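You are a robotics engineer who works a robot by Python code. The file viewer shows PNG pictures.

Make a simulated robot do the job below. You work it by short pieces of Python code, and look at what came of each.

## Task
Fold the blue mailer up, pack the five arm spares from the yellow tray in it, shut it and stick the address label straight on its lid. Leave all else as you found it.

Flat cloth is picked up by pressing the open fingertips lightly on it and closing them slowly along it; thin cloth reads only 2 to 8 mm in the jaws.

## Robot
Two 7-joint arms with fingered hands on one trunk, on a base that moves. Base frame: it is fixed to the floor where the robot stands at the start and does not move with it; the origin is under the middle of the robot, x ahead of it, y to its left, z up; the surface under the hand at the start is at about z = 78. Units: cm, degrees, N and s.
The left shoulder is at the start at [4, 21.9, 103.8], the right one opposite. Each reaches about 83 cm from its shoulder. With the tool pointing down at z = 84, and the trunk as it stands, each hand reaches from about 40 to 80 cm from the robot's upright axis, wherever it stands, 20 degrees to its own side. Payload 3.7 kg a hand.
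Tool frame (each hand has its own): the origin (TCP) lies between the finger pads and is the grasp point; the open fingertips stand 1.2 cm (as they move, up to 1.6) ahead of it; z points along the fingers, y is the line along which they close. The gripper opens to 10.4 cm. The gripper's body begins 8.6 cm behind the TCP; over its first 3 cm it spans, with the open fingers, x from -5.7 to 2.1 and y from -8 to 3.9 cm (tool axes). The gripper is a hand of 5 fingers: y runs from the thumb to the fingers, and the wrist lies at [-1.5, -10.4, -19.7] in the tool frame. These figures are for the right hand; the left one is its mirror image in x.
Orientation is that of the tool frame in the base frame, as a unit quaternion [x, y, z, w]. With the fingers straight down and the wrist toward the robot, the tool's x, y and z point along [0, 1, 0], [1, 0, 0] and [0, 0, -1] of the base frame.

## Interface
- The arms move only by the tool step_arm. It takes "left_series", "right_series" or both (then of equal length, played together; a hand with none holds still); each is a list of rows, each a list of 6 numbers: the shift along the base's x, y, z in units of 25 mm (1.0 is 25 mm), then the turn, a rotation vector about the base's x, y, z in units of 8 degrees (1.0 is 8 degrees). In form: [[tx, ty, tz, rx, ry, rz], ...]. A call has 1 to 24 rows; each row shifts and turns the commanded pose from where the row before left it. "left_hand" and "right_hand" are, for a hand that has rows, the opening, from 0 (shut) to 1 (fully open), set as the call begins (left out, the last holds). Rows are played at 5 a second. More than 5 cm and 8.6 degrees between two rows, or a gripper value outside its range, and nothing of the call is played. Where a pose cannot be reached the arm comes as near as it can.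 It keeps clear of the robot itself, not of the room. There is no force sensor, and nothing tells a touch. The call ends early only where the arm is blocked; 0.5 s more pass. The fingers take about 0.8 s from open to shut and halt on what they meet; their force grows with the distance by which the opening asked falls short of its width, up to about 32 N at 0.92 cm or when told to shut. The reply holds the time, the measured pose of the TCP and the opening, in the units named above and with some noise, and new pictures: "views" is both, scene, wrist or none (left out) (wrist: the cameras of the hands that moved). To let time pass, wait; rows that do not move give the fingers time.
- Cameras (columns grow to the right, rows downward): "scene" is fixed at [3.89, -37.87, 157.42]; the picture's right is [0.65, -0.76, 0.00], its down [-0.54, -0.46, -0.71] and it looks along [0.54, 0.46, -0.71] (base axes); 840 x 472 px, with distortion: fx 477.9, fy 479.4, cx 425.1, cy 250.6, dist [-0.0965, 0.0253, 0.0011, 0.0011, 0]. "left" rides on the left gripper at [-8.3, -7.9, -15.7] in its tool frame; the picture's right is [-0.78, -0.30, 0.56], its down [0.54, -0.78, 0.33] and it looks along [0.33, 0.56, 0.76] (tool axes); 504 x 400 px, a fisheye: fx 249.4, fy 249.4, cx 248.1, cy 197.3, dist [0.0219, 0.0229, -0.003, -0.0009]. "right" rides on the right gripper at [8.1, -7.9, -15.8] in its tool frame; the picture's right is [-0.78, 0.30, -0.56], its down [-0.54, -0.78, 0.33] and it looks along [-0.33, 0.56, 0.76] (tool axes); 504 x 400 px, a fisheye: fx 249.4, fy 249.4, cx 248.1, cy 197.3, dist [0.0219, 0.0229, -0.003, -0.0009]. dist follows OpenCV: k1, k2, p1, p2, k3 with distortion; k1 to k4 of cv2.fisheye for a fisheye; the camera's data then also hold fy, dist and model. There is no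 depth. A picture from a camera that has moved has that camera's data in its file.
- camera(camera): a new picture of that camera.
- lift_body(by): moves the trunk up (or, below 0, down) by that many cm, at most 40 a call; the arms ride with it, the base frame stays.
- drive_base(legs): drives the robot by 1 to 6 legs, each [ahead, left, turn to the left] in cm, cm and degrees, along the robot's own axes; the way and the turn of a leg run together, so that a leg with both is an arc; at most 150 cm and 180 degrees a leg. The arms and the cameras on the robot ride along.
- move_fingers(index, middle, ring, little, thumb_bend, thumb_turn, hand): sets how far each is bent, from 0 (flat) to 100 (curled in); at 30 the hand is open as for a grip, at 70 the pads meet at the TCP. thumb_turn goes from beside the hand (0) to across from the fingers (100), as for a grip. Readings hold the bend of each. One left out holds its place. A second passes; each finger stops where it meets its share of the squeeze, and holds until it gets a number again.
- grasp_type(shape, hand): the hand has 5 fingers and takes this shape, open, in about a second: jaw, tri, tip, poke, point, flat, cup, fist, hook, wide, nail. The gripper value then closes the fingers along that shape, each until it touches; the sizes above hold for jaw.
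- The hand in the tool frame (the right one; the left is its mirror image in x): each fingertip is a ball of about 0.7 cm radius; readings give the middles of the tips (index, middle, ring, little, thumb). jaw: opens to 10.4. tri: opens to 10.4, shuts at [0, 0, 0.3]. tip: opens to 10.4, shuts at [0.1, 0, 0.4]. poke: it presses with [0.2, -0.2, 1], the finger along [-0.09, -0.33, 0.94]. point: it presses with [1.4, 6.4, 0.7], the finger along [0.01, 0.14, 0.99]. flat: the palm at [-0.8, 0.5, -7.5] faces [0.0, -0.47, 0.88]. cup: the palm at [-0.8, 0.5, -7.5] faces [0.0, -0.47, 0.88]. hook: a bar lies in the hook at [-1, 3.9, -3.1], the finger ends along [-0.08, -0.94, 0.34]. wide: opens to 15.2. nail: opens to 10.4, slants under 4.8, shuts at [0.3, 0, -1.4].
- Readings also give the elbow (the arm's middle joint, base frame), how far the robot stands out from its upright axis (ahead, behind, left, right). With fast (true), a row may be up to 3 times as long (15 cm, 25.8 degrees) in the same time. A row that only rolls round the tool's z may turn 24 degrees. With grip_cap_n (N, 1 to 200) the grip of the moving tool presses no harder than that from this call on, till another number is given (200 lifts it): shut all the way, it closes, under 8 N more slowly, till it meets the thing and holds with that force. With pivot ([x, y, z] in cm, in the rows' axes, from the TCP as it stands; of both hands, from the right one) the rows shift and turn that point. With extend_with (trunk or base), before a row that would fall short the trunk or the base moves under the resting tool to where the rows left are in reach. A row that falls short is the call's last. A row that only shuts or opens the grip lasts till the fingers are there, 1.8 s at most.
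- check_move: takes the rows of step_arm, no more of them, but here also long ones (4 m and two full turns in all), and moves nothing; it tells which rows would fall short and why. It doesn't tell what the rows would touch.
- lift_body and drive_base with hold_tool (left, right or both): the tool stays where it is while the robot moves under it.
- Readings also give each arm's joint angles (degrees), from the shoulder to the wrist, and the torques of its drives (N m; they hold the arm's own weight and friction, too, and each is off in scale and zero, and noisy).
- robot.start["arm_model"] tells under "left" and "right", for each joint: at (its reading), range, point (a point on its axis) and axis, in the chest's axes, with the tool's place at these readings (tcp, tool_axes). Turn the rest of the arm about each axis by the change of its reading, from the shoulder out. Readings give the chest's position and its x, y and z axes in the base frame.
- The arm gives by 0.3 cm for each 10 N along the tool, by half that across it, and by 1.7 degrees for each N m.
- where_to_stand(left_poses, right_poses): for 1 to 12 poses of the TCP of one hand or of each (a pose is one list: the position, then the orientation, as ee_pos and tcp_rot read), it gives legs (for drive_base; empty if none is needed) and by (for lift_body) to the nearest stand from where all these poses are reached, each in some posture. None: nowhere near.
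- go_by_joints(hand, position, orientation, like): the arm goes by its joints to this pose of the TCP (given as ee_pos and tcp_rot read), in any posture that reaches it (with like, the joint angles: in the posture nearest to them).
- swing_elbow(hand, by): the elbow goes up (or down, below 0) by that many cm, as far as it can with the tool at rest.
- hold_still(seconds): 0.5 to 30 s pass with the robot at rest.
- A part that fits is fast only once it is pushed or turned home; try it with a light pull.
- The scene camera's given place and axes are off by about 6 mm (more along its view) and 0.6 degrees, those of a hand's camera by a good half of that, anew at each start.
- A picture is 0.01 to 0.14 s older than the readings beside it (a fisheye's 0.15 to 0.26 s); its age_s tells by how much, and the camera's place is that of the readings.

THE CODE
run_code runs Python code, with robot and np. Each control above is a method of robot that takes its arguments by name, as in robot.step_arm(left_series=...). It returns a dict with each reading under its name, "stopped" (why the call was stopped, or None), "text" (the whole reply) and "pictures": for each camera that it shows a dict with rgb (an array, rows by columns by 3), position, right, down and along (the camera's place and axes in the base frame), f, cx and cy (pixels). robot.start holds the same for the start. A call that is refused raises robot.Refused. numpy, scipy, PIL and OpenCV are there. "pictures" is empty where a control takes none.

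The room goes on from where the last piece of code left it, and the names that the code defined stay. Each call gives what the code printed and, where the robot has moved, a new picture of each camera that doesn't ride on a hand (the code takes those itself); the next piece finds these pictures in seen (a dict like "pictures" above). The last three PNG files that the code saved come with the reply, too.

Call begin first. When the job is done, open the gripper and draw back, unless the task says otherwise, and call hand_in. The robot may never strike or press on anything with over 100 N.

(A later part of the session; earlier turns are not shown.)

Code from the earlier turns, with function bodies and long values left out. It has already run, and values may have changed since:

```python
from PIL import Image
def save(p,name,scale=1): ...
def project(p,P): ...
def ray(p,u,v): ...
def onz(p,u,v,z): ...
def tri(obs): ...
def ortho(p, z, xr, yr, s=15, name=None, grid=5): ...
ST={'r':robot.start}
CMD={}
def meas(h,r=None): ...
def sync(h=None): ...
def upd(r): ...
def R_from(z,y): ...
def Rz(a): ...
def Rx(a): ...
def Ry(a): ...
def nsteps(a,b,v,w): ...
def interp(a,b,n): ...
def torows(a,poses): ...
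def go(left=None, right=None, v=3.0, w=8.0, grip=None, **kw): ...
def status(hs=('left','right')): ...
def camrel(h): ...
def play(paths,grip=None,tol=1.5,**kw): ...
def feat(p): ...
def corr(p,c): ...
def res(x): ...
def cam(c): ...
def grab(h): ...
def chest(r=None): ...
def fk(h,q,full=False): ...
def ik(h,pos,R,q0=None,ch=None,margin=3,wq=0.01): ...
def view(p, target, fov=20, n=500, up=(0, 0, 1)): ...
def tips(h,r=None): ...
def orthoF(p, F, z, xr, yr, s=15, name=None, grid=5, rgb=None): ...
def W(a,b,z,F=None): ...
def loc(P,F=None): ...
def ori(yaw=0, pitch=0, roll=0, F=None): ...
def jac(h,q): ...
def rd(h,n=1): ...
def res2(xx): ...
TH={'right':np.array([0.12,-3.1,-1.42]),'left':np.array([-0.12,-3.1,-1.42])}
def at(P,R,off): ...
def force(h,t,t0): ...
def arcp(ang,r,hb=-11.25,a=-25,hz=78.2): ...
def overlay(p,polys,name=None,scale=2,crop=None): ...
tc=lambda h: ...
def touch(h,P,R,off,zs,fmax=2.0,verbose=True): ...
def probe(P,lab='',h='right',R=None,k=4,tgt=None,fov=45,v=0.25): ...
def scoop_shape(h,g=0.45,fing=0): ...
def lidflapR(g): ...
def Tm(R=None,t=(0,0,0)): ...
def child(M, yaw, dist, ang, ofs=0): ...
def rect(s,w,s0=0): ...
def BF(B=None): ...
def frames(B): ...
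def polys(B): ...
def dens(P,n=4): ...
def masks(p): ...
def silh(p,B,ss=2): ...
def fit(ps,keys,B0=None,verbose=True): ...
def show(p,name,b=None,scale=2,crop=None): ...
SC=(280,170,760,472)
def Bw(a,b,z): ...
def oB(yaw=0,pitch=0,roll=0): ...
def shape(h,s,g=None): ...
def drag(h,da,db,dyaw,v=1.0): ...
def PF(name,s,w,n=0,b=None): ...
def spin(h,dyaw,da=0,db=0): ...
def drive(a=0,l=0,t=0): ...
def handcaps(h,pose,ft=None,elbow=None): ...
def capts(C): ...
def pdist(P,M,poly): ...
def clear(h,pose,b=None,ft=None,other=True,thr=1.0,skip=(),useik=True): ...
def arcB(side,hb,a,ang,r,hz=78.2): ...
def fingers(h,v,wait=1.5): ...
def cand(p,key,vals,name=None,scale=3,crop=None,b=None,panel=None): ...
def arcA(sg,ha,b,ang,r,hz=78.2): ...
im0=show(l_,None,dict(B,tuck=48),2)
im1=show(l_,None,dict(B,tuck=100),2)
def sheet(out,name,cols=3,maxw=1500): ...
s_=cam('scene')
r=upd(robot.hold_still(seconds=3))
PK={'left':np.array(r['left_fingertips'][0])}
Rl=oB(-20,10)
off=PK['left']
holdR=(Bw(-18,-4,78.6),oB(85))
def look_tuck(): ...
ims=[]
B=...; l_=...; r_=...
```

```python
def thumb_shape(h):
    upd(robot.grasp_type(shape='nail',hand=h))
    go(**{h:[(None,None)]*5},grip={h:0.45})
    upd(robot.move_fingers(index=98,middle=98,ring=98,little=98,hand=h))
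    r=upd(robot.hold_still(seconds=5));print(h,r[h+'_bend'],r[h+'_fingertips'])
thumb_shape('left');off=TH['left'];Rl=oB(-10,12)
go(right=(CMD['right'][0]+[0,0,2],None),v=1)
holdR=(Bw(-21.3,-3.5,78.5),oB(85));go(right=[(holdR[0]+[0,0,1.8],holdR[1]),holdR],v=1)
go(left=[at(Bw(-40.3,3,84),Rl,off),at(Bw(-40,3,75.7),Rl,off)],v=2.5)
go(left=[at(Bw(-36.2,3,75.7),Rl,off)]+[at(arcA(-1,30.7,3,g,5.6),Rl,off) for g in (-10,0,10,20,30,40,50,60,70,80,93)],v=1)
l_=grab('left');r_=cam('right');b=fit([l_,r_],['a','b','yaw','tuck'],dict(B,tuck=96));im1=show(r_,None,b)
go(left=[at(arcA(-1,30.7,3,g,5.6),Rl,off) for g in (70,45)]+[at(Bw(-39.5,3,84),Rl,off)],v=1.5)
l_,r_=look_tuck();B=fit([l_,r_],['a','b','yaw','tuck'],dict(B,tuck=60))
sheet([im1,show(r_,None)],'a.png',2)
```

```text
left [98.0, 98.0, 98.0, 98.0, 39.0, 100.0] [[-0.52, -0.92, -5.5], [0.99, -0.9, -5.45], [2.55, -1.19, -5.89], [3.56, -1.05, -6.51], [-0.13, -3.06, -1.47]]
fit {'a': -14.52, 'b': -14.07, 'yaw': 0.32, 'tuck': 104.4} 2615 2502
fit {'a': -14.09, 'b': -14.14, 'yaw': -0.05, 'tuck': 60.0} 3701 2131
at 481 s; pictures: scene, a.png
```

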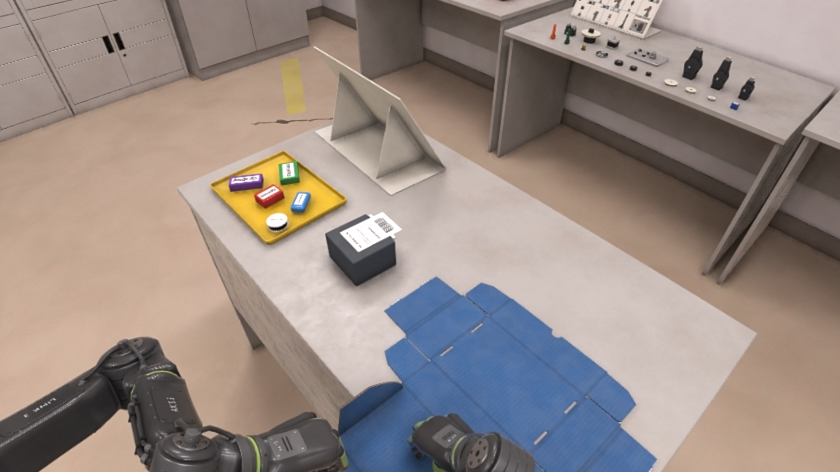

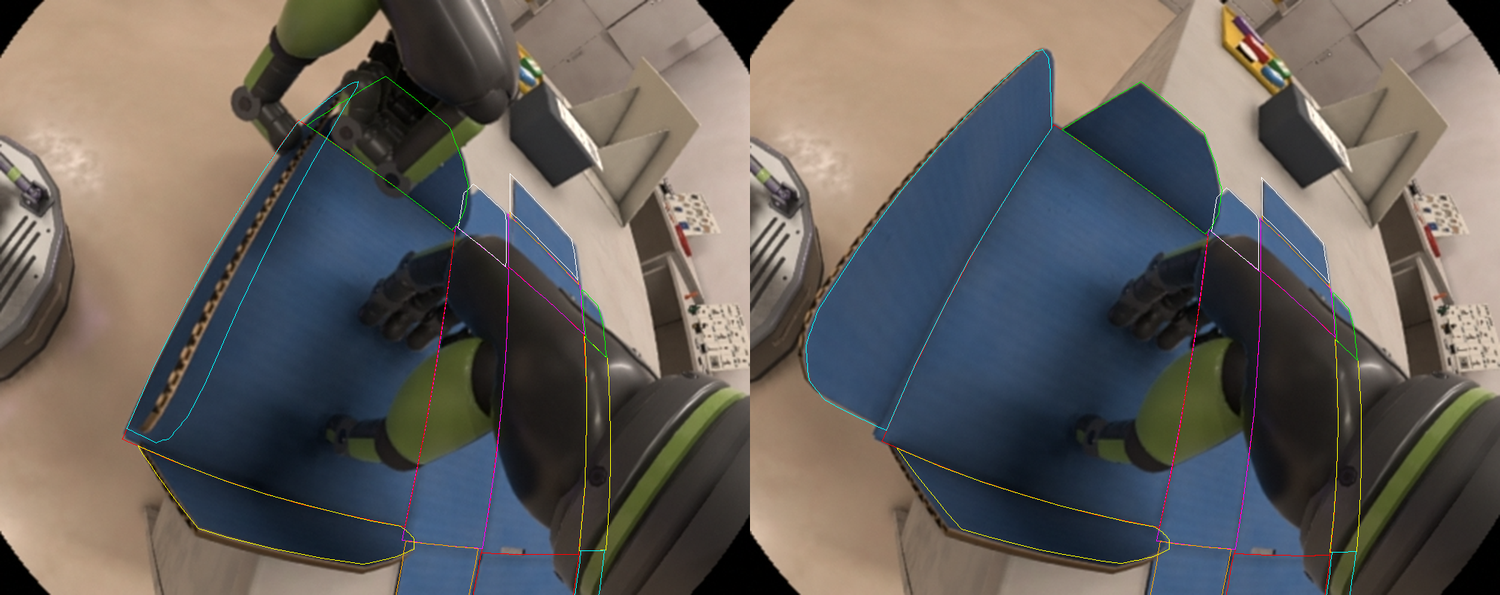

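```python
go(right=(CMD['right'][0]+[0,0,16],None),left=(Bw(-30,14,97),oB(-50)),v=2.5)
go(right=(Bw(-28,-16,97),oB(50)))
drive(27,0,0)
shape('left','jaw',0.7)
upd(robot.grasp_type(shape='nail',hand='right'));go(right=[(None,None)]*5,grip={'right':0.3})
upd(robot.move_fingers(thumb_bend=30,thumb_turn=15,hand='right'));r=upd(robot.hold_still(seconds=4));print(r['right_bend'],r['right_fingertips'])
IX={'right':np.array(r['right_fingertips'][0])};IX['left']=IX['right']*[-1,1,1]
holdL=(Bw(-12,-4,78.4),oB(-90))
print(clear('left',holdL,other=False))
Rr=oB(5,0);off=IX['right']
for ang,rr in [(3,8.8),(20,7.5),(42,7.3)]:
    print(ang,clear('right',at(arcA(1,7.9,-4.5,ang,rr),Rr,off),dict(B,front=ang),other=holdL))
```

```text
robot [-69.79 -13.24] 0.29000000000000004
[70.0, 93.0, 95.0, 96.0, 34.0, 15.0] [[0.21, 2.34, -1.35], [-0.95, -0.45, -4.7], [-2.52, -0.71, -5.57], [-3.59, -0.8, -6.22], [10.3, -3.89, -6.02]]
[('base', 't2', 0.6), ('back', 'tt', -0.8)]
3 [('front', 't0', 0.6)]
20 [('front', 't0', -0.7)]
42 [('front', 't0', -0.8)]
at 499 s; pictures: scene
```

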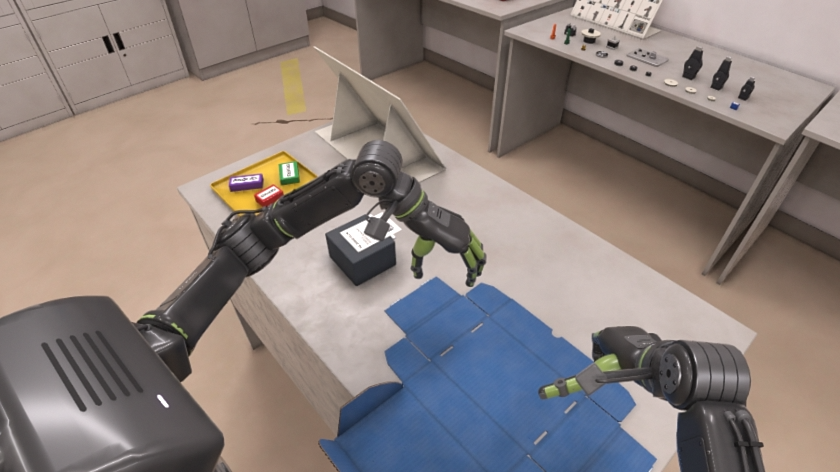

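```python
upd(robot.move_fingers(thumb_bend=100,thumb_turn=100,hand='right'));r=upd(robot.hold_still(seconds=4));print(r['right_bend'],r['right_fingertips'])
s_=cam('scene');l_=cam('left');B=fit([s_,l_],['a','b','yaw'])
holdL=(Bw(-12,-4,78.4),oB(-90))
go(right=(Bw(-5,-20,97),oB(20)))
go(left=[(holdL[0]+[0,0,15],holdL[1]),(holdL[0]+[0,0,2],None)],v=2.5);go(left=holdL,v=0.6)
off=np.array(r['right_fingertips'][0]);Rr=oB(5,0)
go(right=[at(Bw(17,-16,90),Rr,off),at(Bw(17,-4.5,84),Rr,off),at(Bw(17,-4.5,80),Rr,off)],v=2.5)
z,t0=touch('right',Bw(17,-4.5,0),Rr,off,[79.5,79.2,79.0,78.8,78.6,78.45],3)
r_=cam('right');show(r_,'a.png');status()
```

```text
[70.0, 93.0, 95.0, 96.0, 100.0, 19.0] [[0.21, 2.34, -1.35], [-0.95, -0.45, -4.7], [-2.52, -0.71, -5.57], [-3.59, -0.8, -6.22], [3.52, 3.9, -4.37]]
fit {'a': -14.46, 'b': -14.52, 'yaw': -0.8} 2977 1925
 z 79.5 [-0.03 -0.1  -0.06] F [0. 0. 0.] [79.44 82.79 83.66 84.31 82.48]
 z 79.2 [-0.08 -0.25 -0.03] F [-0.6 -0.1  0.3] [79.18 82.53 83.4  84.05 82.22]
 z 79.0 [-0.18 -0.2  -0.03] F [ 0.2  0.7 -0.4] [78.97 82.32 83.19 83.84 82.01]
 z 78.8 [-0.03 -0.09 -0.07] F [-0.5  0.2 -0.2] [78.73 82.08 82.95 83.6  81.77]
 z 78.6 [-0.09 -0.22  0.13] F [-0.8  0.  -2.2] [78.74 82.08 82.96 83.61 81.78]
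 z 78.45 [-0.06 -0.1   0.15] F [-1.5  0.2 -3. ] [78.61 81.95 82.82 83.46 81.66]
left pos [ 37.64 -21.35  79.35] err [ 0.   -0.14  0.95] rerr [-0.5 -0.3  0.2] q [61.8, 17.5, -60.8, 94.2, 78.6, -75.6, -25.1] elb [30.46, 14.9, 89.99] w 6.96 bend [43.0, 43.0, 42.0, 42.0, 44.0, 99.0]
right pos [ 63.82 -26.24  77.25] err [-0.06 -0.1   0.15] rerr [-0.  -0.3 -0.1] q [87.0, 8.8, -100.0, 46.4, 69.5, -50.8, 44.5] elb [26.92, -39.41, 101.66] w 3.16 bend [70.0, 93.0, 95.0, 96.0, 100.0, 19.0]
at 524 s; pictures: scene, a.png
```

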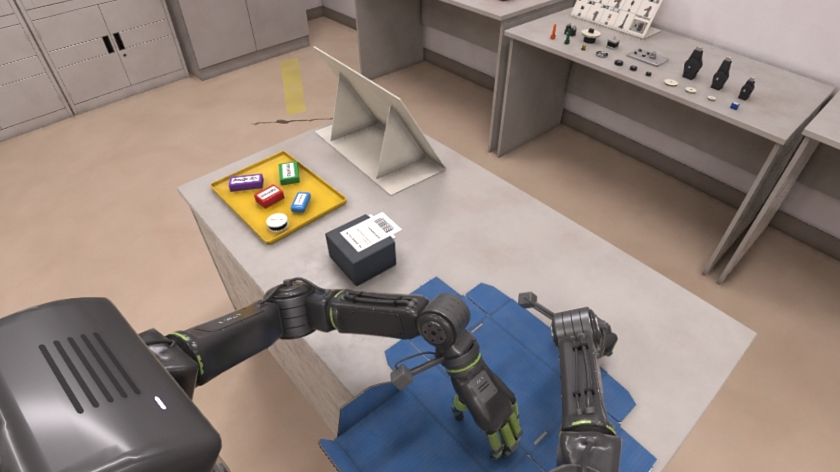

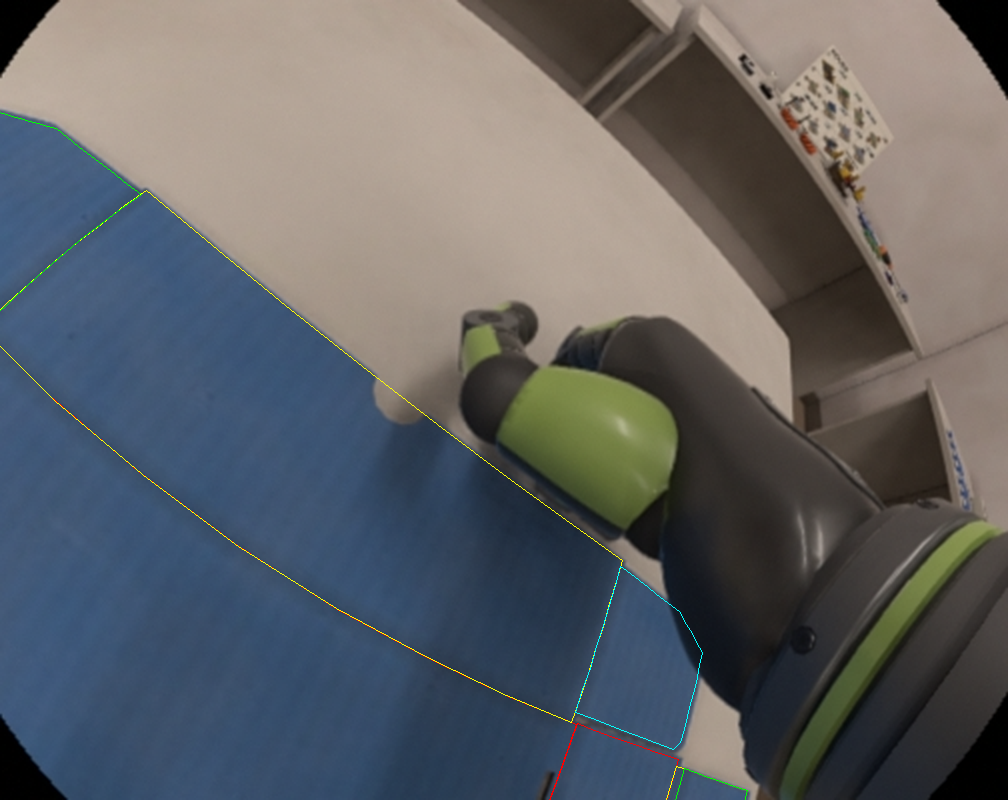

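```python
def probe(h,P,R,off,lab='',k=4,v=0.3):
    go(**{h:at(P,R,off)},v=v);p,t,tp=rd(h,2);f=Rz(-BF()[2]).apply(force(h,t,t0))
    print(lab,loc(P,BF()),'tip',loc(tp[k],BF()),'F',f.round(1),ST['r'][h+'_bend']);return f
for a_ in [16.2,15.7,15.3,15.0,14.7,14.4]:
    f=probe('right',Bw(a_,-4.5,78.5),Rr,off,k=0)
    if f[0]<-9.5: break
```

```text
[16.2 -4.5 78.5] tip [16.24 -4.53 78.58] F [-1.2 -0.3 -3.5] [70.0, 93.0, 95.0, 96.0, 100.0, 19.0]
 [15.7 -4.5 78.5] tip [15.62 -4.5  78.72] F [-1.5  0.6 -3.7] [69.0, 93.0, 95.0, 96.0, 99.0, 19.0]
 [15.3 -4.5 78.5] tip [15.76 -4.58 78.7 ] F [-4.8 -0.9 -3. ] [66.0, 93.0, 95.0, 96.0, 100.0, 19.0]
 [15.  -4.5 78.5] tip [15.69 -4.63 78.64] F [-6.2 -1.4 -4. ] [63.0, 93.0, 95.0, 96.0, 100.0, 75.0]
 [14.7 -4.5 78.5] tip [15.63 -4.53 78.71] F [-5.2 -0.1 -4.6] [61.0, 93.0, 95.0, 96.0, 100.0, 93.0]
 [14.4 -4.5 78.5] tip [15.58 -4.56 78.75] F [-8.3 -0.9 -4.6] [59.0, 93.0, 95.0, 96.0, 100.0, 93.0]
at 534 s; pictures: scene
```

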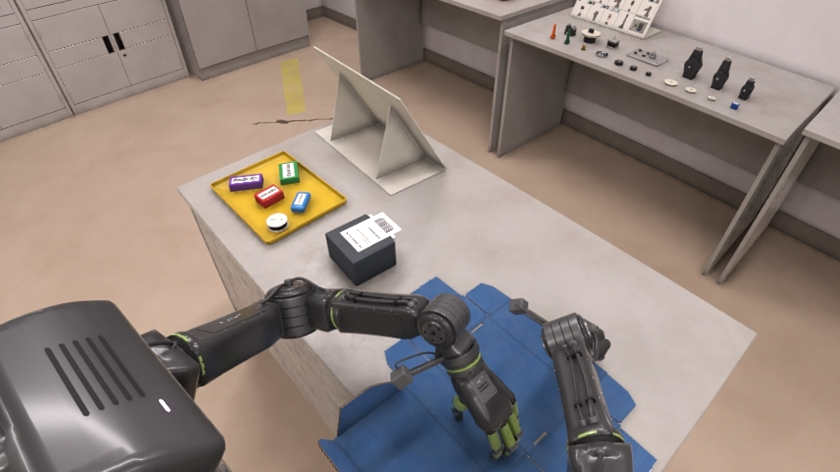

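```python
out=[]
for ang in [3,8,14,20,27,34,41,48]:
    P=arcA(1,7.9+0.35,-4.5,ang,6.1,78.75)
    f=probe('right',P,Rr,off,ang,k=0)
    if ang in(8,20,34,48): out.append(show(cam('right'),None,dict(B,front=ang),2))
    if np.linalg.norm(f)<2: break
sheet(out,'a.png',2)
```

```text
3 [14.34 -4.5  79.07] tip [15.38 -4.77 78.99] F [-7.  -0.1 -0.7] [57.0, 93.0, 95.0, 96.0, 100.0, 93.0]
8 [14.29 -4.5  79.6 ] tip [15.43 -4.72 79.37] F [-6.9  0.3 -0.3] [57.0, 93.0, 95.0, 96.0, 100.0, 93.0]
14 [14.17 -4.5  80.23] tip [15.34 -4.76 80.02] F [-6.4  0.7 -0.5] [57.0, 93.0, 95.0, 96.0, 100.0, 93.0]
20 [13.98 -4.5  80.84] tip [15.35 -4.86 80.61] F [-7.1  1.4 -0.7] [56.0, 93.0, 95.0, 96.0, 100.0, 93.0]
27 [13.69 -4.5  81.52] tip [15.11 -4.84 81.3 ] F [-9.1  0.5 -0.9] [54.0, 93.0, 95.0, 96.0, 100.0, 93.0]
34 [13.31 -4.5  82.16] tip [14.9  -4.98 82.04] F [-10.8   0.1  -1.1] [53.0, 93.0, 95.0, 96.0, 100.0, 93.0]
41 [12.85 -4.5  82.75] tip [14.75 -4.95 82.74] F [-10.9   0.9  -1.7] [52.0, 93.0, 95.0, 96.0, 100.0, 93.0]
48 [12.33 -4.5  83.28] tip [14.29 -4.98 83.23] F [-10.3   1.7  -2.7] [50.0, 93.0, 95.0, 96.0, 100.0, 93.0]
at 549 s; pictures: scene, a.png
```

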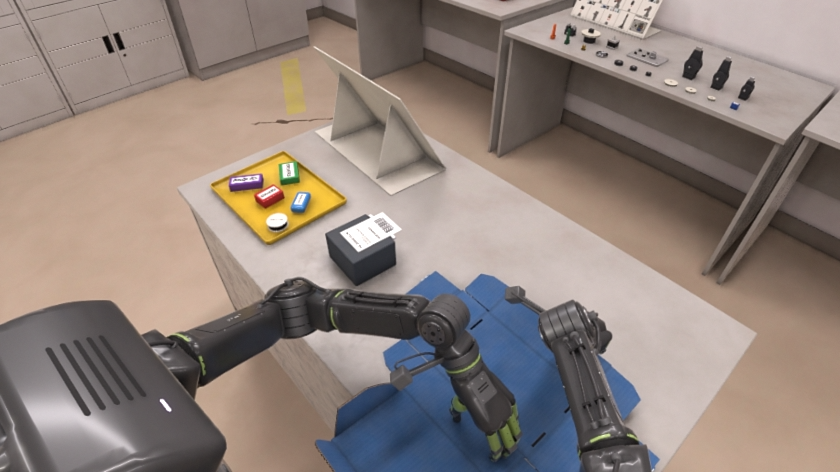

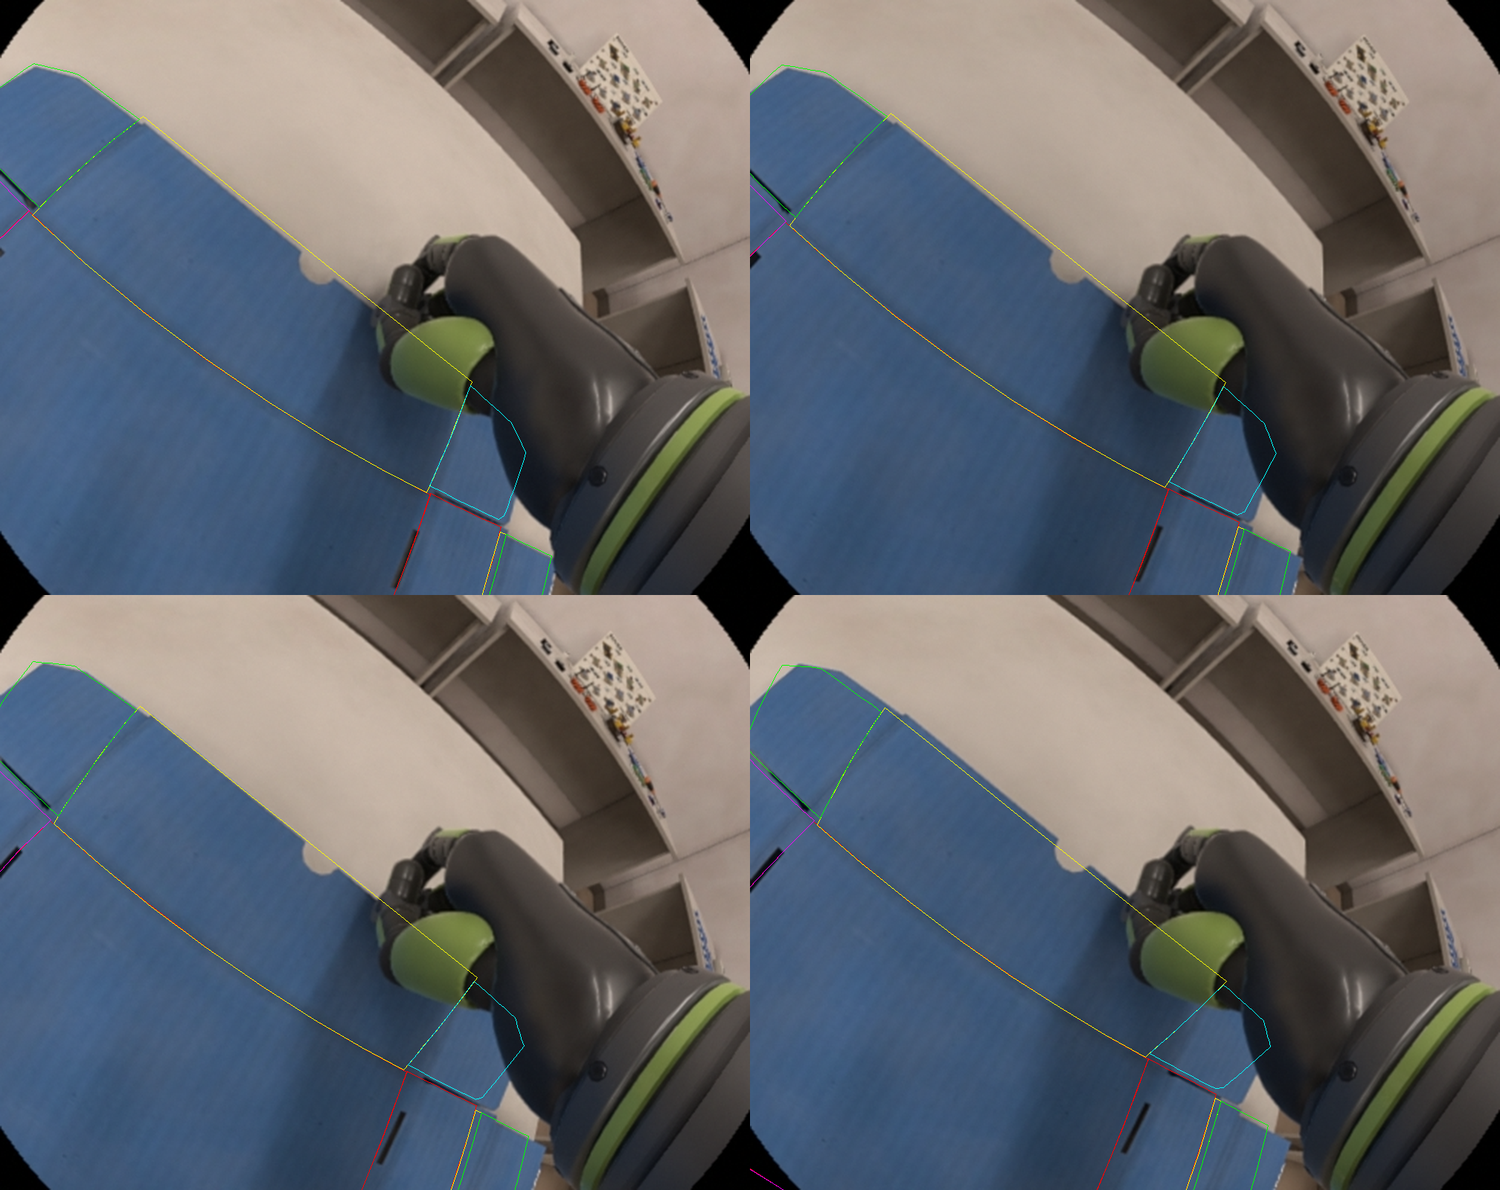

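```python
for a_,z_ in [(11.9,83.5),(11.5,83.8),(11.1,84.1)]:
    f=probe('right',Bw(a_,-4.5,z_),Rr,off,k=0)
    if np.linalg.norm(f)>13 or np.linalg.norm(f)<2: break
go(right=[at(Bw(14.5,-4.5,84),Rr,off),at(Bw(17.5,-4.5,84),Rr,off),at(Bw(17.5,-7,90),Rr,off)],v=1)
r_=grab('right');s_=cam('scene');B=fit([r_,s_],['a','b','yaw','front'],dict(B,front=15))
show(r_,'a.png');show(s_,'b.png',scale=3,crop=SC);status()
```

```text
[11.9 -4.5 83.5] tip [14.17 -5.05 83.42] F [-11.8   1.3  -2.8] [49.0, 93.0, 95.0, 96.0, 100.0, 93.0]
 [11.5 -4.5 83.8] tip [13.86 -4.96 83.93] F [-12.8   1.8  -3.6] [48.0, 93.0, 95.0, 96.0, 100.0, 93.0]
fit {'a': -15.11, 'b': -14.7, 'yaw': -1.7, 'front': 0.3} 9060 4446
left pos [ 37.26 -21.37  79.31] err [-0.38 -0.16  0.91] rerr [-0.5  0.   0.2] q [62.6, 17.6, -61.0, 94.6, 79.4, -75.8, -24.5] elb [30.69, 14.97, 90.1] w 6.93 bend [42.0, 43.0, 42.0, 42.0, 44.0, 97.0]
right pos [ 63.9  -28.81  88.7 ] err [-0.1  -0.12  0.05] rerr [-0.  -0.2 -0.2] q [98.4, 11.8, -97.7, 47.5, 78.8, -60.0, 36.7] elb [26.46, -41.43, 107.42] w 1.02 bend [67.0, 93.0, 95.0, 96.0, 100.0, 92.0]
at 556 s; pictures: scene, a.png, b.png
```

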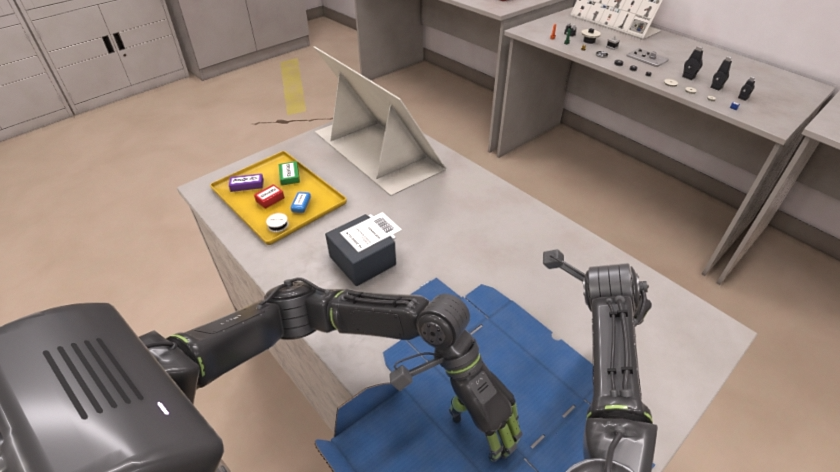

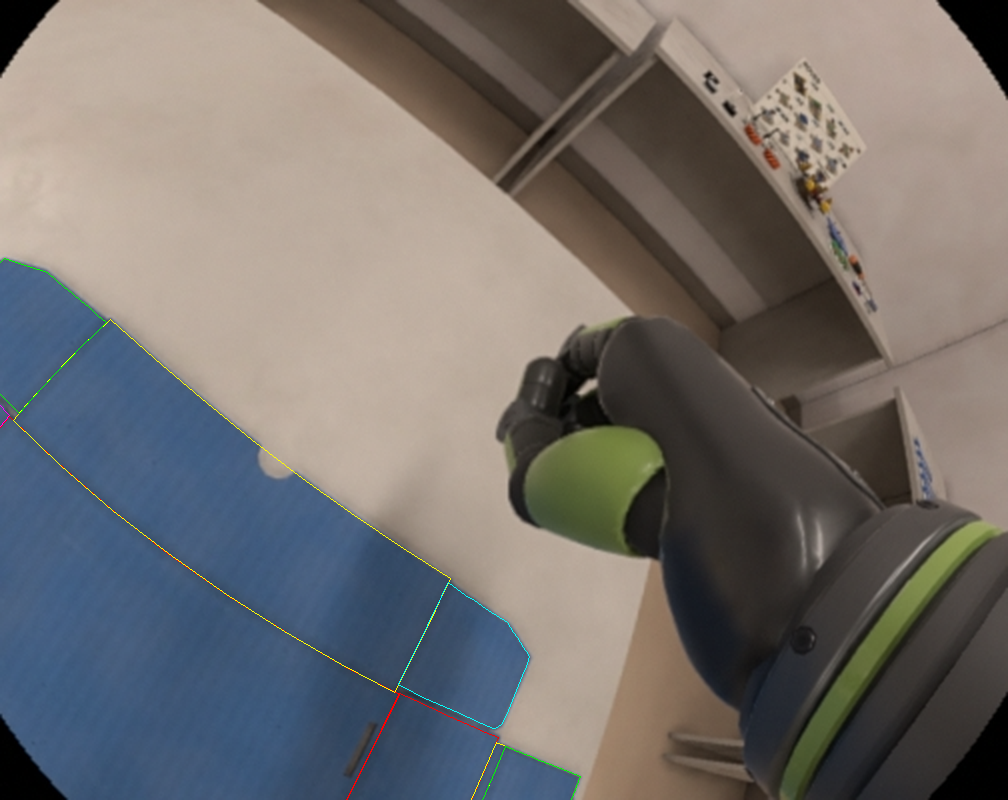

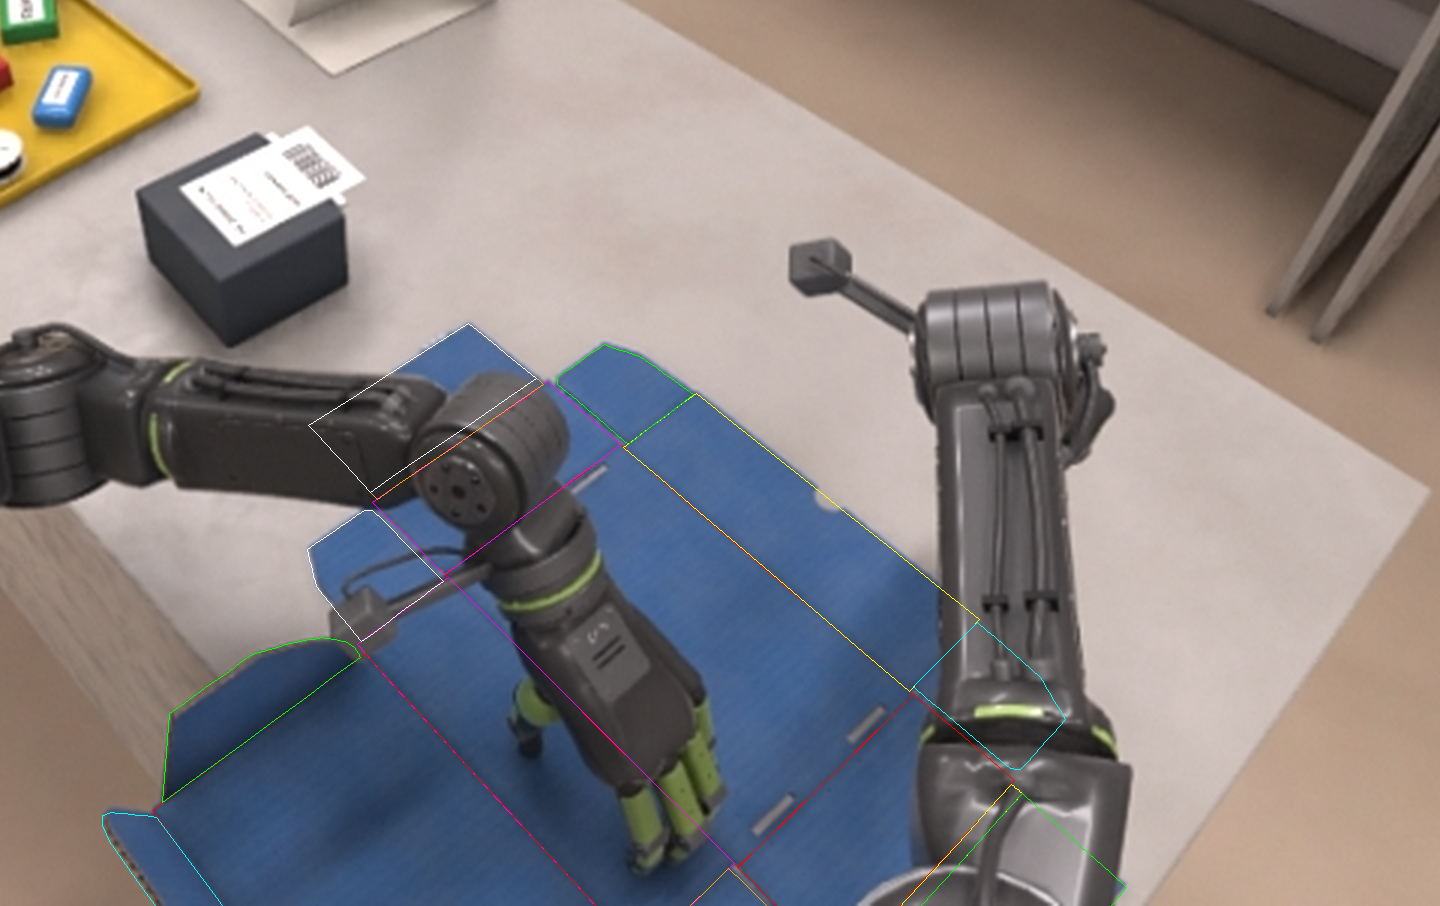

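```python
B['front']=0
go(right=(Bw(8,-16,92),None))
go(left=(CMD['left'][0]+[0,0,4],None),v=1.5)
go(left=[(None,None)]*3,grip={'left':1.0})
shape('right','nail',0.3)
upd(robot.move_fingers(thumb_bend=30,thumb_turn=15,hand='right'));upd(robot.hold_still(seconds=3))
upd(robot.move_fingers(thumb_bend=60,thumb_turn=15,hand='right'));r=upd(robot.hold_still(seconds=3));print(r['right_bend'],r['right_fingertips'])
off=np.array(r['right_fingertips'][0])
holdL=(Bw(-4.5,-1.5,78.3),oB(-90))
print(clear('left',holdL,other=False))
for ang in [3,20,45,60]:
    print(ang,clear('right',at(arcA(1,8.25,-6,ang,6.1,78.75),oB(0,-6),off),dict(B,front=ang),other=holdL,thr=2))
```

```text
[70.0, 93.0, 95.0, 97.0, 59.0, 14.0] [[0.2, 2.31, -1.45], [-0.95, -0.45, -4.7], [-2.52, -0.71, -5.57], [-3.68, -0.79, -6.17], [9.04, -0.39, -4.78]]
[('base', 'tt', -0.7)]
3 [('front', 't0', -0.3), ('TABLE', 'f1', 1.9), ('OTHER', 'cam', 'wj', 2.4)]
20 [('front', 't0', -0.5), ('OTHER', 'cam', 'wj', 1.9)]
45 [('front', 't0', -0.7), ('OTHER', 'cam', 'wj', 1.2)]
60 [('front', 't0', -0.8), ('OTHER', 'cam', 'wj', 0.7)]
at 573 s; pictures: scene
```

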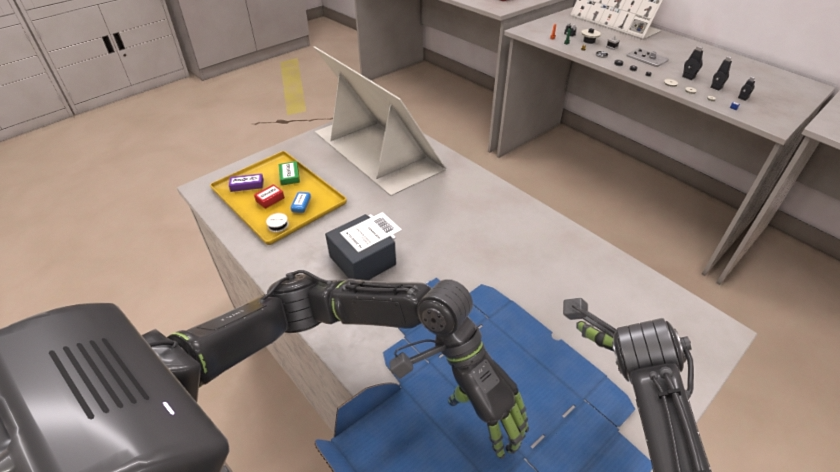

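```python
for yl in (-50,-65):
  for bl in (-2,0):
    for br,yr in ((-8,0),(-9.5,10)):
        holdL=(Bw(-3,bl,78.3),oB(yl))
        print(yl,bl,br,yr,[c for c in clear('left',holdL,other=False) if c[0]!='base'],[[c for c in clear('right',at(arcA(1,8.25,br,ang,6.1,78.75),oB(yr,-6),off),dict(B,front=ang),other=holdL,thr=4) if c[0] in('OTHER','IK')] for ang in (3,55)])
```

```text
-50 -2 -8 0 [('back', 'tt', 0.3)] [[('OTHER', 'th', 'f3', 3.6)], [('OTHER', 'th', 'f3', 3.6)]]
-50 -2 -9.5 10 [('back', 'tt', 0.3)] [[('OTHER', 'th', 'f3', 2.8)], [('OTHER', 'tt', 'f3', 3.1)]]
-50 0 -8 0 [('back', 'tt', 0.3)] [[('OTHER', 'th', 'f3', 3.6)], [('OTHER', 'th', 'f3', 4.0)]]
-50 0 -9.5 10 [('back', 'tt', 0.3)] [[('OTHER', 'th', 'f3', 3.6)], [('OTHER', 'tt', 'f3', 3.1)]]
-65 -2 -8 0 [] [[('OTHER', 'cam', 'wrist', 4.0)], [('OTHER', 'th', 'f3', 3.6)]]
-65 -2 -9.5 10 [] [[('OTHER', 'th', 'f3', 3.4)], [('OTHER', 'th', 'f3', 3.3)]]
-65 0 -8 0 [] [[('OTHER', 'th', 'f3', 4.2)], [('OTHER', 'th', 'f3', 3.8)]]
-65 0 -9.5 10 [] [[('OTHER', 'th', 'f3', 3.5)], [('OTHER', 'tt', 'f3', 3.4)]]
at 573 s; pictures: none, as the robot has not moved
```

```python
go(right=(Bw(12,-18,92),None))
upd(robot.swing_elbow(hand='left',by=6))
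holdL=(Bw(-3,-2.5,78.2),oB(-65))
go(left=(holdL[0]+[0,0,3],holdL[1]),v=2);go(left=holdL,v=0.6);status(['left'])
Rr=oB(0,-4);br=-7
go(right=[at(Bw(17,br,85),Rr,off),at(Bw(17,br,80),Rr,off)],v=2.5)
z,t0=touch('right',Bw(17,br,0),Rr,off,[79.3,78.9,78.7,78.5,78.35],2.5)
for a_ in [16.0,15.5,15.0,14.6,14.3]:
    f=probe('right',Bw(a_,br,78.5),Rr,off,k=0)
    if f[0]<-7.5: break
for ang in [3,8,14,20,27,34,41,48,55]:
    P=arcA(1,7.9+0.35,br,ang,6.15,78.75)
    f=probe('right',P,Rr,off,ang,k=0)
    if np.linalg.norm(f)<2 or np.linalg.norm(f)>14: break
show(cam('right'),'a.png',dict(B,front=ang-6))
```

```text
left pos [ 46.04 -21.23  79.16] err [-0.02 -0.11  0.96] rerr [-1.4 -0.8  0.1] q [75.1, 21.0, -77.0, 85.4, 78.6, -57.9, -5.6] elb [32.64, 16.47, 95.81] w 10.17 bend [33.0, 31.0, 30.0, 31.0, 30.0, 97.0]
 z 79.3 [-0.04 -0.06  0.09] F [0. 0. 0.] [79.39 82.82 83.72 84.33 82.86]
 z 78.9 [ 0.01 -0.12  0.1 ] F [ 0.3  0.1 -0.5] [79.   82.43 83.33 83.94 82.47]
 z 78.7 [ 0.02 -0.17 -0.  ] F [-0.4 -0.3 -0.9] [78.7  82.13 83.03 83.64 82.17]
 z 78.5 [-0.11 -0.25  0.09] F [ 0.2  0.8 -2.7] [78.63 82.02 82.91 83.52 82.07]
 [16.  -7.  78.5] tip [16.15 -7.12 78.75] F [ 0.1  0.4 -3.7] [70.0, 93.0, 95.0, 97.0, 59.0, 14.0]
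 [15.5 -7.  78.5] tip [15.82 -7.15 78.73] F [-2.4  0.6 -3.1] [68.0, 93.0, 95.0, 97.0, 59.0, 14.0]
 [15.  -7.  78.5] tip [15.65 -7.15 78.83] F [-5.1 -1.  -3.4] [64.0, 93.0, 95.0, 97.0, 59.0, 14.0]
 [14.6 -7.  78.5] tip [15.47 -7.3  78.74] F [-6.4 -0.2 -4.6] [61.0, 93.0, 95.0, 97.0, 59.0, 14.0]
 [14.3 -7.  78.5] tip [15.37 -7.15 78.84] F [-7.3  0.3 -4.5] [60.0, 93.0, 95.0, 97.0, 59.0, 14.0]
3 [14.39 -7.   79.07] tip [15.38 -7.22 78.75] F [-5.9 -0.1 -0.9] [59.0, 93.0, 95.0, 97.0, 59.0, 14.0]
8 [14.34 -7.   79.61] tip [15.39 -7.22 79.32] F [-6.9 -0.3  0.1] [59.0, 93.0, 95.0, 97.0, 59.0, 14.0]
14 [14.22 -7.   80.24] tip [15.26 -7.23 79.99] F [-5.7 -0.4 -0. ] [59.0, 93.0, 95.0, 97.0, 59.0, 14.0]
20 [14.03 -7.   80.85] tip [15.04 -7.29 80.5 ] F [-7.  -0.9  0.7] [59.0, 93.0, 95.0, 97.0, 59.0, 14.0]
27 [13.73 -7.   81.54] tip [14.76 -7.22 81.25] F [-6.6  0.9 -0.7] [58.0, 93.0, 95.0, 97.0, 59.0, 14.0]
34 [13.35 -7.   82.19] tip [14.5  -7.28 82.03] F [-5.4  0.9 -1. ] [58.0, 93.0, 95.0, 97.0, 59.0, 14.0]
41 [12.89 -7.   82.78] tip [14.   -7.4  82.66] F [-6.9  0.7 -1.5] [58.0, 93.0, 95.0, 97.0, 59.0, 14.0]
48 [12.37 -7.   83.32] tip [13.46 -7.32 83.18] F [-7.2  1.  -2.8] [59.0, 93.0, 95.0, 97.0, 59.0, 14.0]
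55 [11.78 -7.   83.79] tip [12.82 -7.25 84.04] F [-6.3  1.4 -3.9] [59.0, 93.0, 95.0, 97.0, 59.0, 14.0]
at 614 s; pictures: scene, a.png
```

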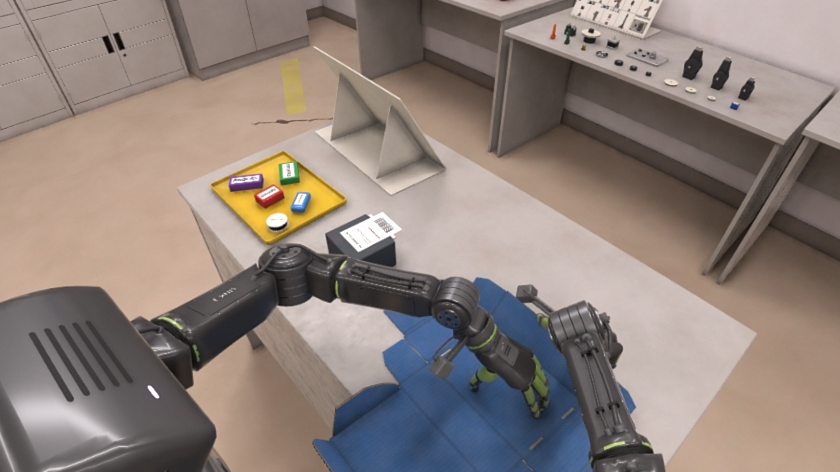

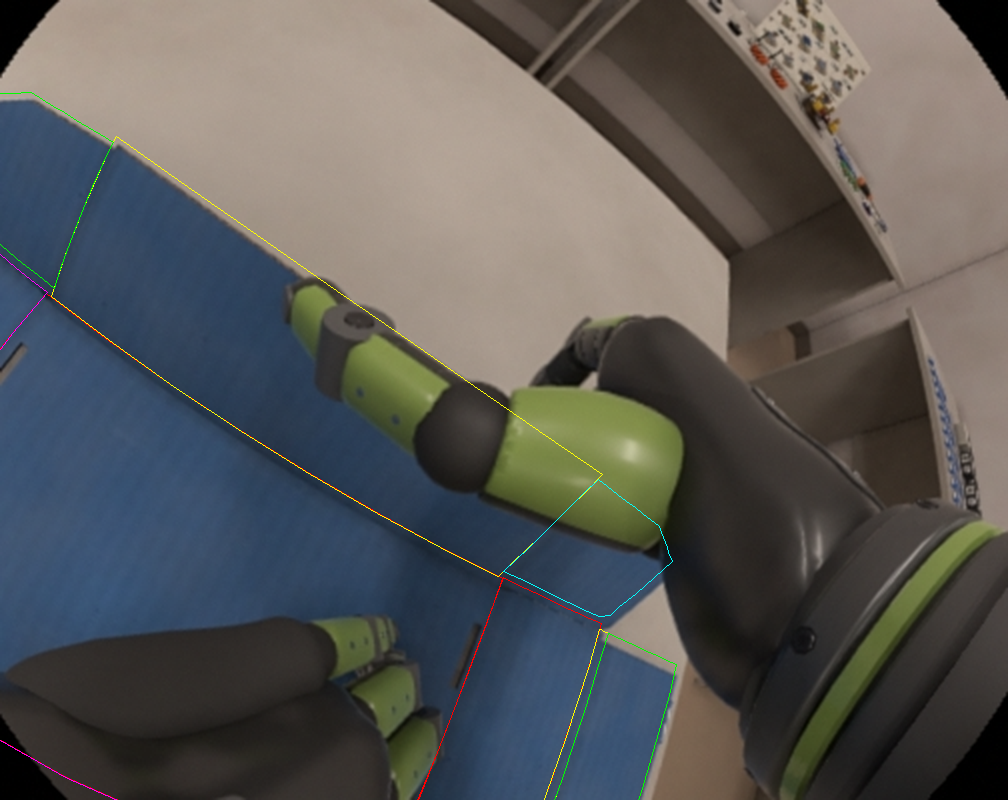

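```python
go(right=[at(Bw(14,br,85),Rr,off),at(Bw(17.5,br,85),Rr,off),at(Bw(18,-9,90),Rr,off)],v=1)
go(left=(CMD['left'][0]+[0,0,3],None),v=1.5)
holdL=(Bw(-4.5,7.5,78.4),oB(-85))
go(left=(holdL[0]+[0,0,3],holdL[1]),grip={'left':0.6},v=2)
r_=grab('right');s_=cam('scene');B=fit([r_,s_],['a','b','yaw','front'],dict(B,front=25))
holdL=(Bw(-4.5,7.5,78.4),oB(-85));go(left=holdL,v=0.6)
br=-9
for ang in [10,50,90,122]:
    print(ang,clear('right',at(arcA(1,7.9,br,ang,6.1),Rr,off),dict(B,front=ang+8),thr=1.5))
print(clear('left',holdL,dict(B,front=130),other=False))
show(r_,'a.png')
```

```text
fit {'a': -15.56, 'b': -14.77, 'yaw': -2.22, 'front': 28.0} 5398 3535
10 [('front', 't0', -0.5), ('efR', 'f2', 0.2)]
50 [('front', 't1', -0.0), ('efR', 'f2', 0.5)]
90 [('front', 't0', -0.0), ('efR', 't2', 1.4)]
122 [('front', 't0', -0.1), ('OTHER', 'tt', 'f3', 3.0)]
[('base', 'tt', -0.8), ('oL', 'tt', 0.2)]
at 623 s; pictures: scene, a.png
```

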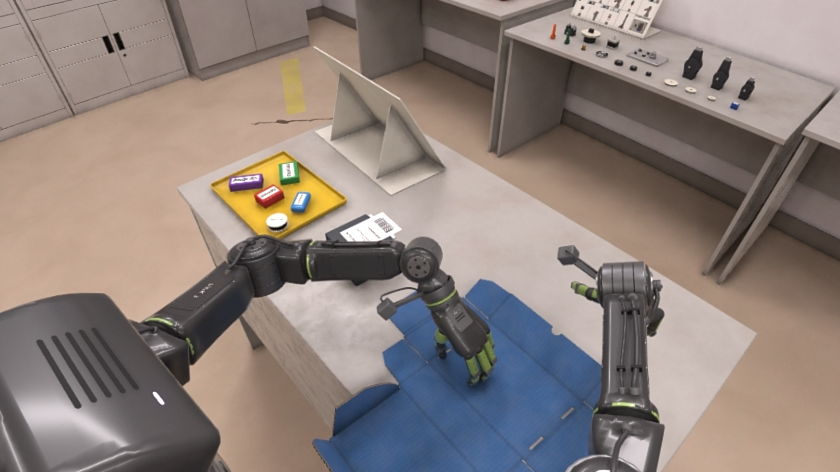

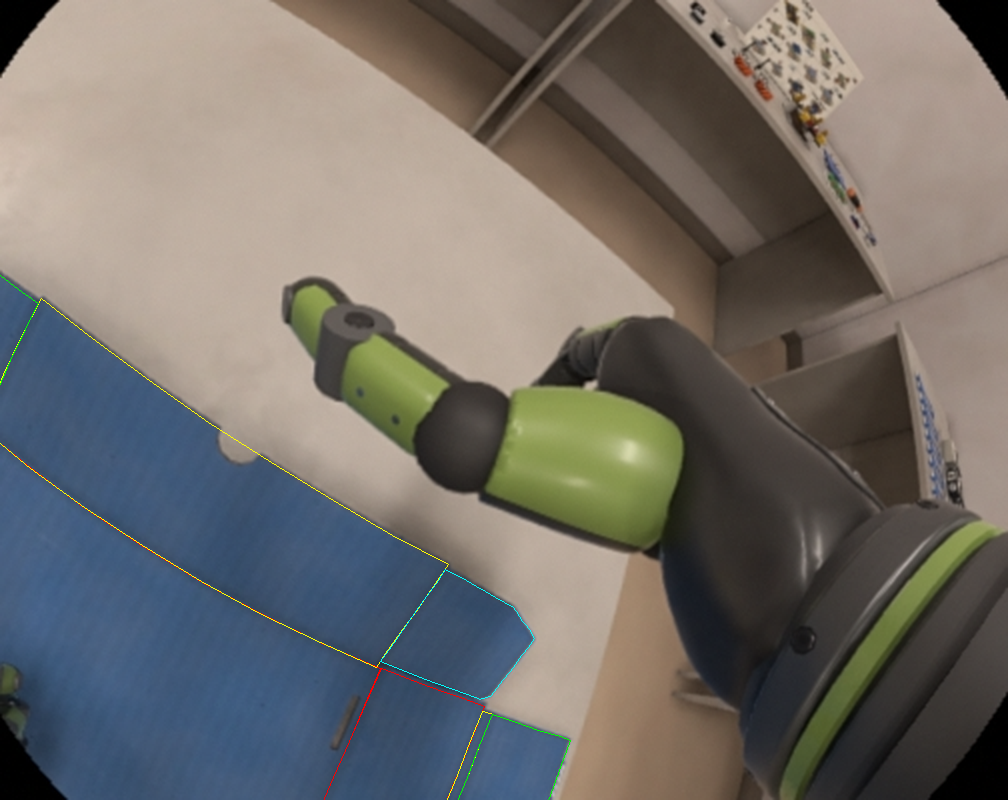

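```python
shape('right','hook');r=upd(robot.hold_still(seconds=3));print(r['right_bend'],r['right_fingertips'])
off=np.array([-1,3.5,-1.4]);Rr=oB(0,0);br=-8
for ang in [14,50,90,122]:
    print(ang,clear('right',at(arcA(1,7.9,br,ang,6.3),Rr,off),dict(B,front=ang+8),thr=1.0))
go(right=[at(Bw(17.5,br,84),Rr,off),at(Bw(17,br,79.7),Rr,off)],v=2)
_,t0,_=rd('right',2)
go(right=at(arcA(1,7.9,br,14,6.3),Rr,off),v=1)
out=[]
for g in (25,40,55,70,85,100,112,123):
    f=probe('right',arcA(1,7.9,br,g,6.3),Rr,off,g,k=0,v=0.8)
    if np.linalg.norm(f)>8: break
r_=cam('right');l_=cam('left');s_=cam('scene');b=fit([r_,s_,l_],['a','b','yaw','front'],dict(B,front=g+6))
sheet([show(r_,None,b),show(l_,None,b)],'a.png',2);show(s_,'b.png',b,3,SC)
```

```text
[59.0, 53.0, 58.0, 68.0, 76.0, 13.0] [[0.86, 3.29, -1.7], [-0.96, 3.65, -1.03], [-2.83, 3.19, -1.67], [-4.7, 2.13, -3.08], [4.9, 4.83, -4.21]]
14 [('front', 't2', -0.7), ('efR', 't3', 0.4)]
50 [('front', 't2', -0.4), ('efR', 't3', 0.2)]
90 [('front', 't2', -0.2), ('efR', 't3', 0.2)]
122 [('front', 't1', -0.1), ('efR', 't3', 0.8)]
25 [13.61 -8.   80.86] tip [13.39 -6.25 81.  ] F [-2.3  1.   1.9] [59.0, 53.0, 58.0, 68.0, 75.0, 13.0]
40 [12.73 -8.   82.25] tip [12.59 -6.34 82.49] F [-1.3  1.6  2.4] [59.0, 53.0, 58.0, 67.0, 78.0, 13.0]
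55 [11.51 -8.   83.36] tip [11.48 -6.29 83.67] F [-1.   1.5  1.7] [59.0, 53.0, 58.0, 68.0, 78.0, 13.0]
70 [10.05 -8.   84.12] tip [ 9.82 -6.28 84.44] F [-0.4  1.  -0.8] [59.0, 53.0, 58.0, 67.0, 78.0, 13.0]
85 [ 8.45 -8.   84.48] tip [ 8.31 -6.29 84.78] F [-0.6  0.7 -1.3] [60.0, 53.0, 58.0, 68.0, 78.0, 13.0]
100 [ 6.81 -8.   84.4 ] tip [ 6.61 -6.17 84.85] F [-0.8  1.1 -2.3] [60.0, 53.0, 58.0, 68.0, 78.0, 13.0]
112 [ 5.54 -8.   84.04] tip [ 5.39 -6.39 84.24] F [-0.7  1.1 -3.8] [59.0, 53.0, 58.0, 68.0, 78.0, 13.0]
123 [ 4.47 -8.   83.48] tip [ 4.37 -6.25 84.23] F [-0.7  1.5 -4.8] [60.0, 53.0, 58.0, 68.0, 78.0, 13.0]
fit {'a': -16.06, 'b': -14.77, 'yaw': -4.7, 'front': 153.0} 10594 6580
at 647 s; pictures: scene, a.png, b.png
```

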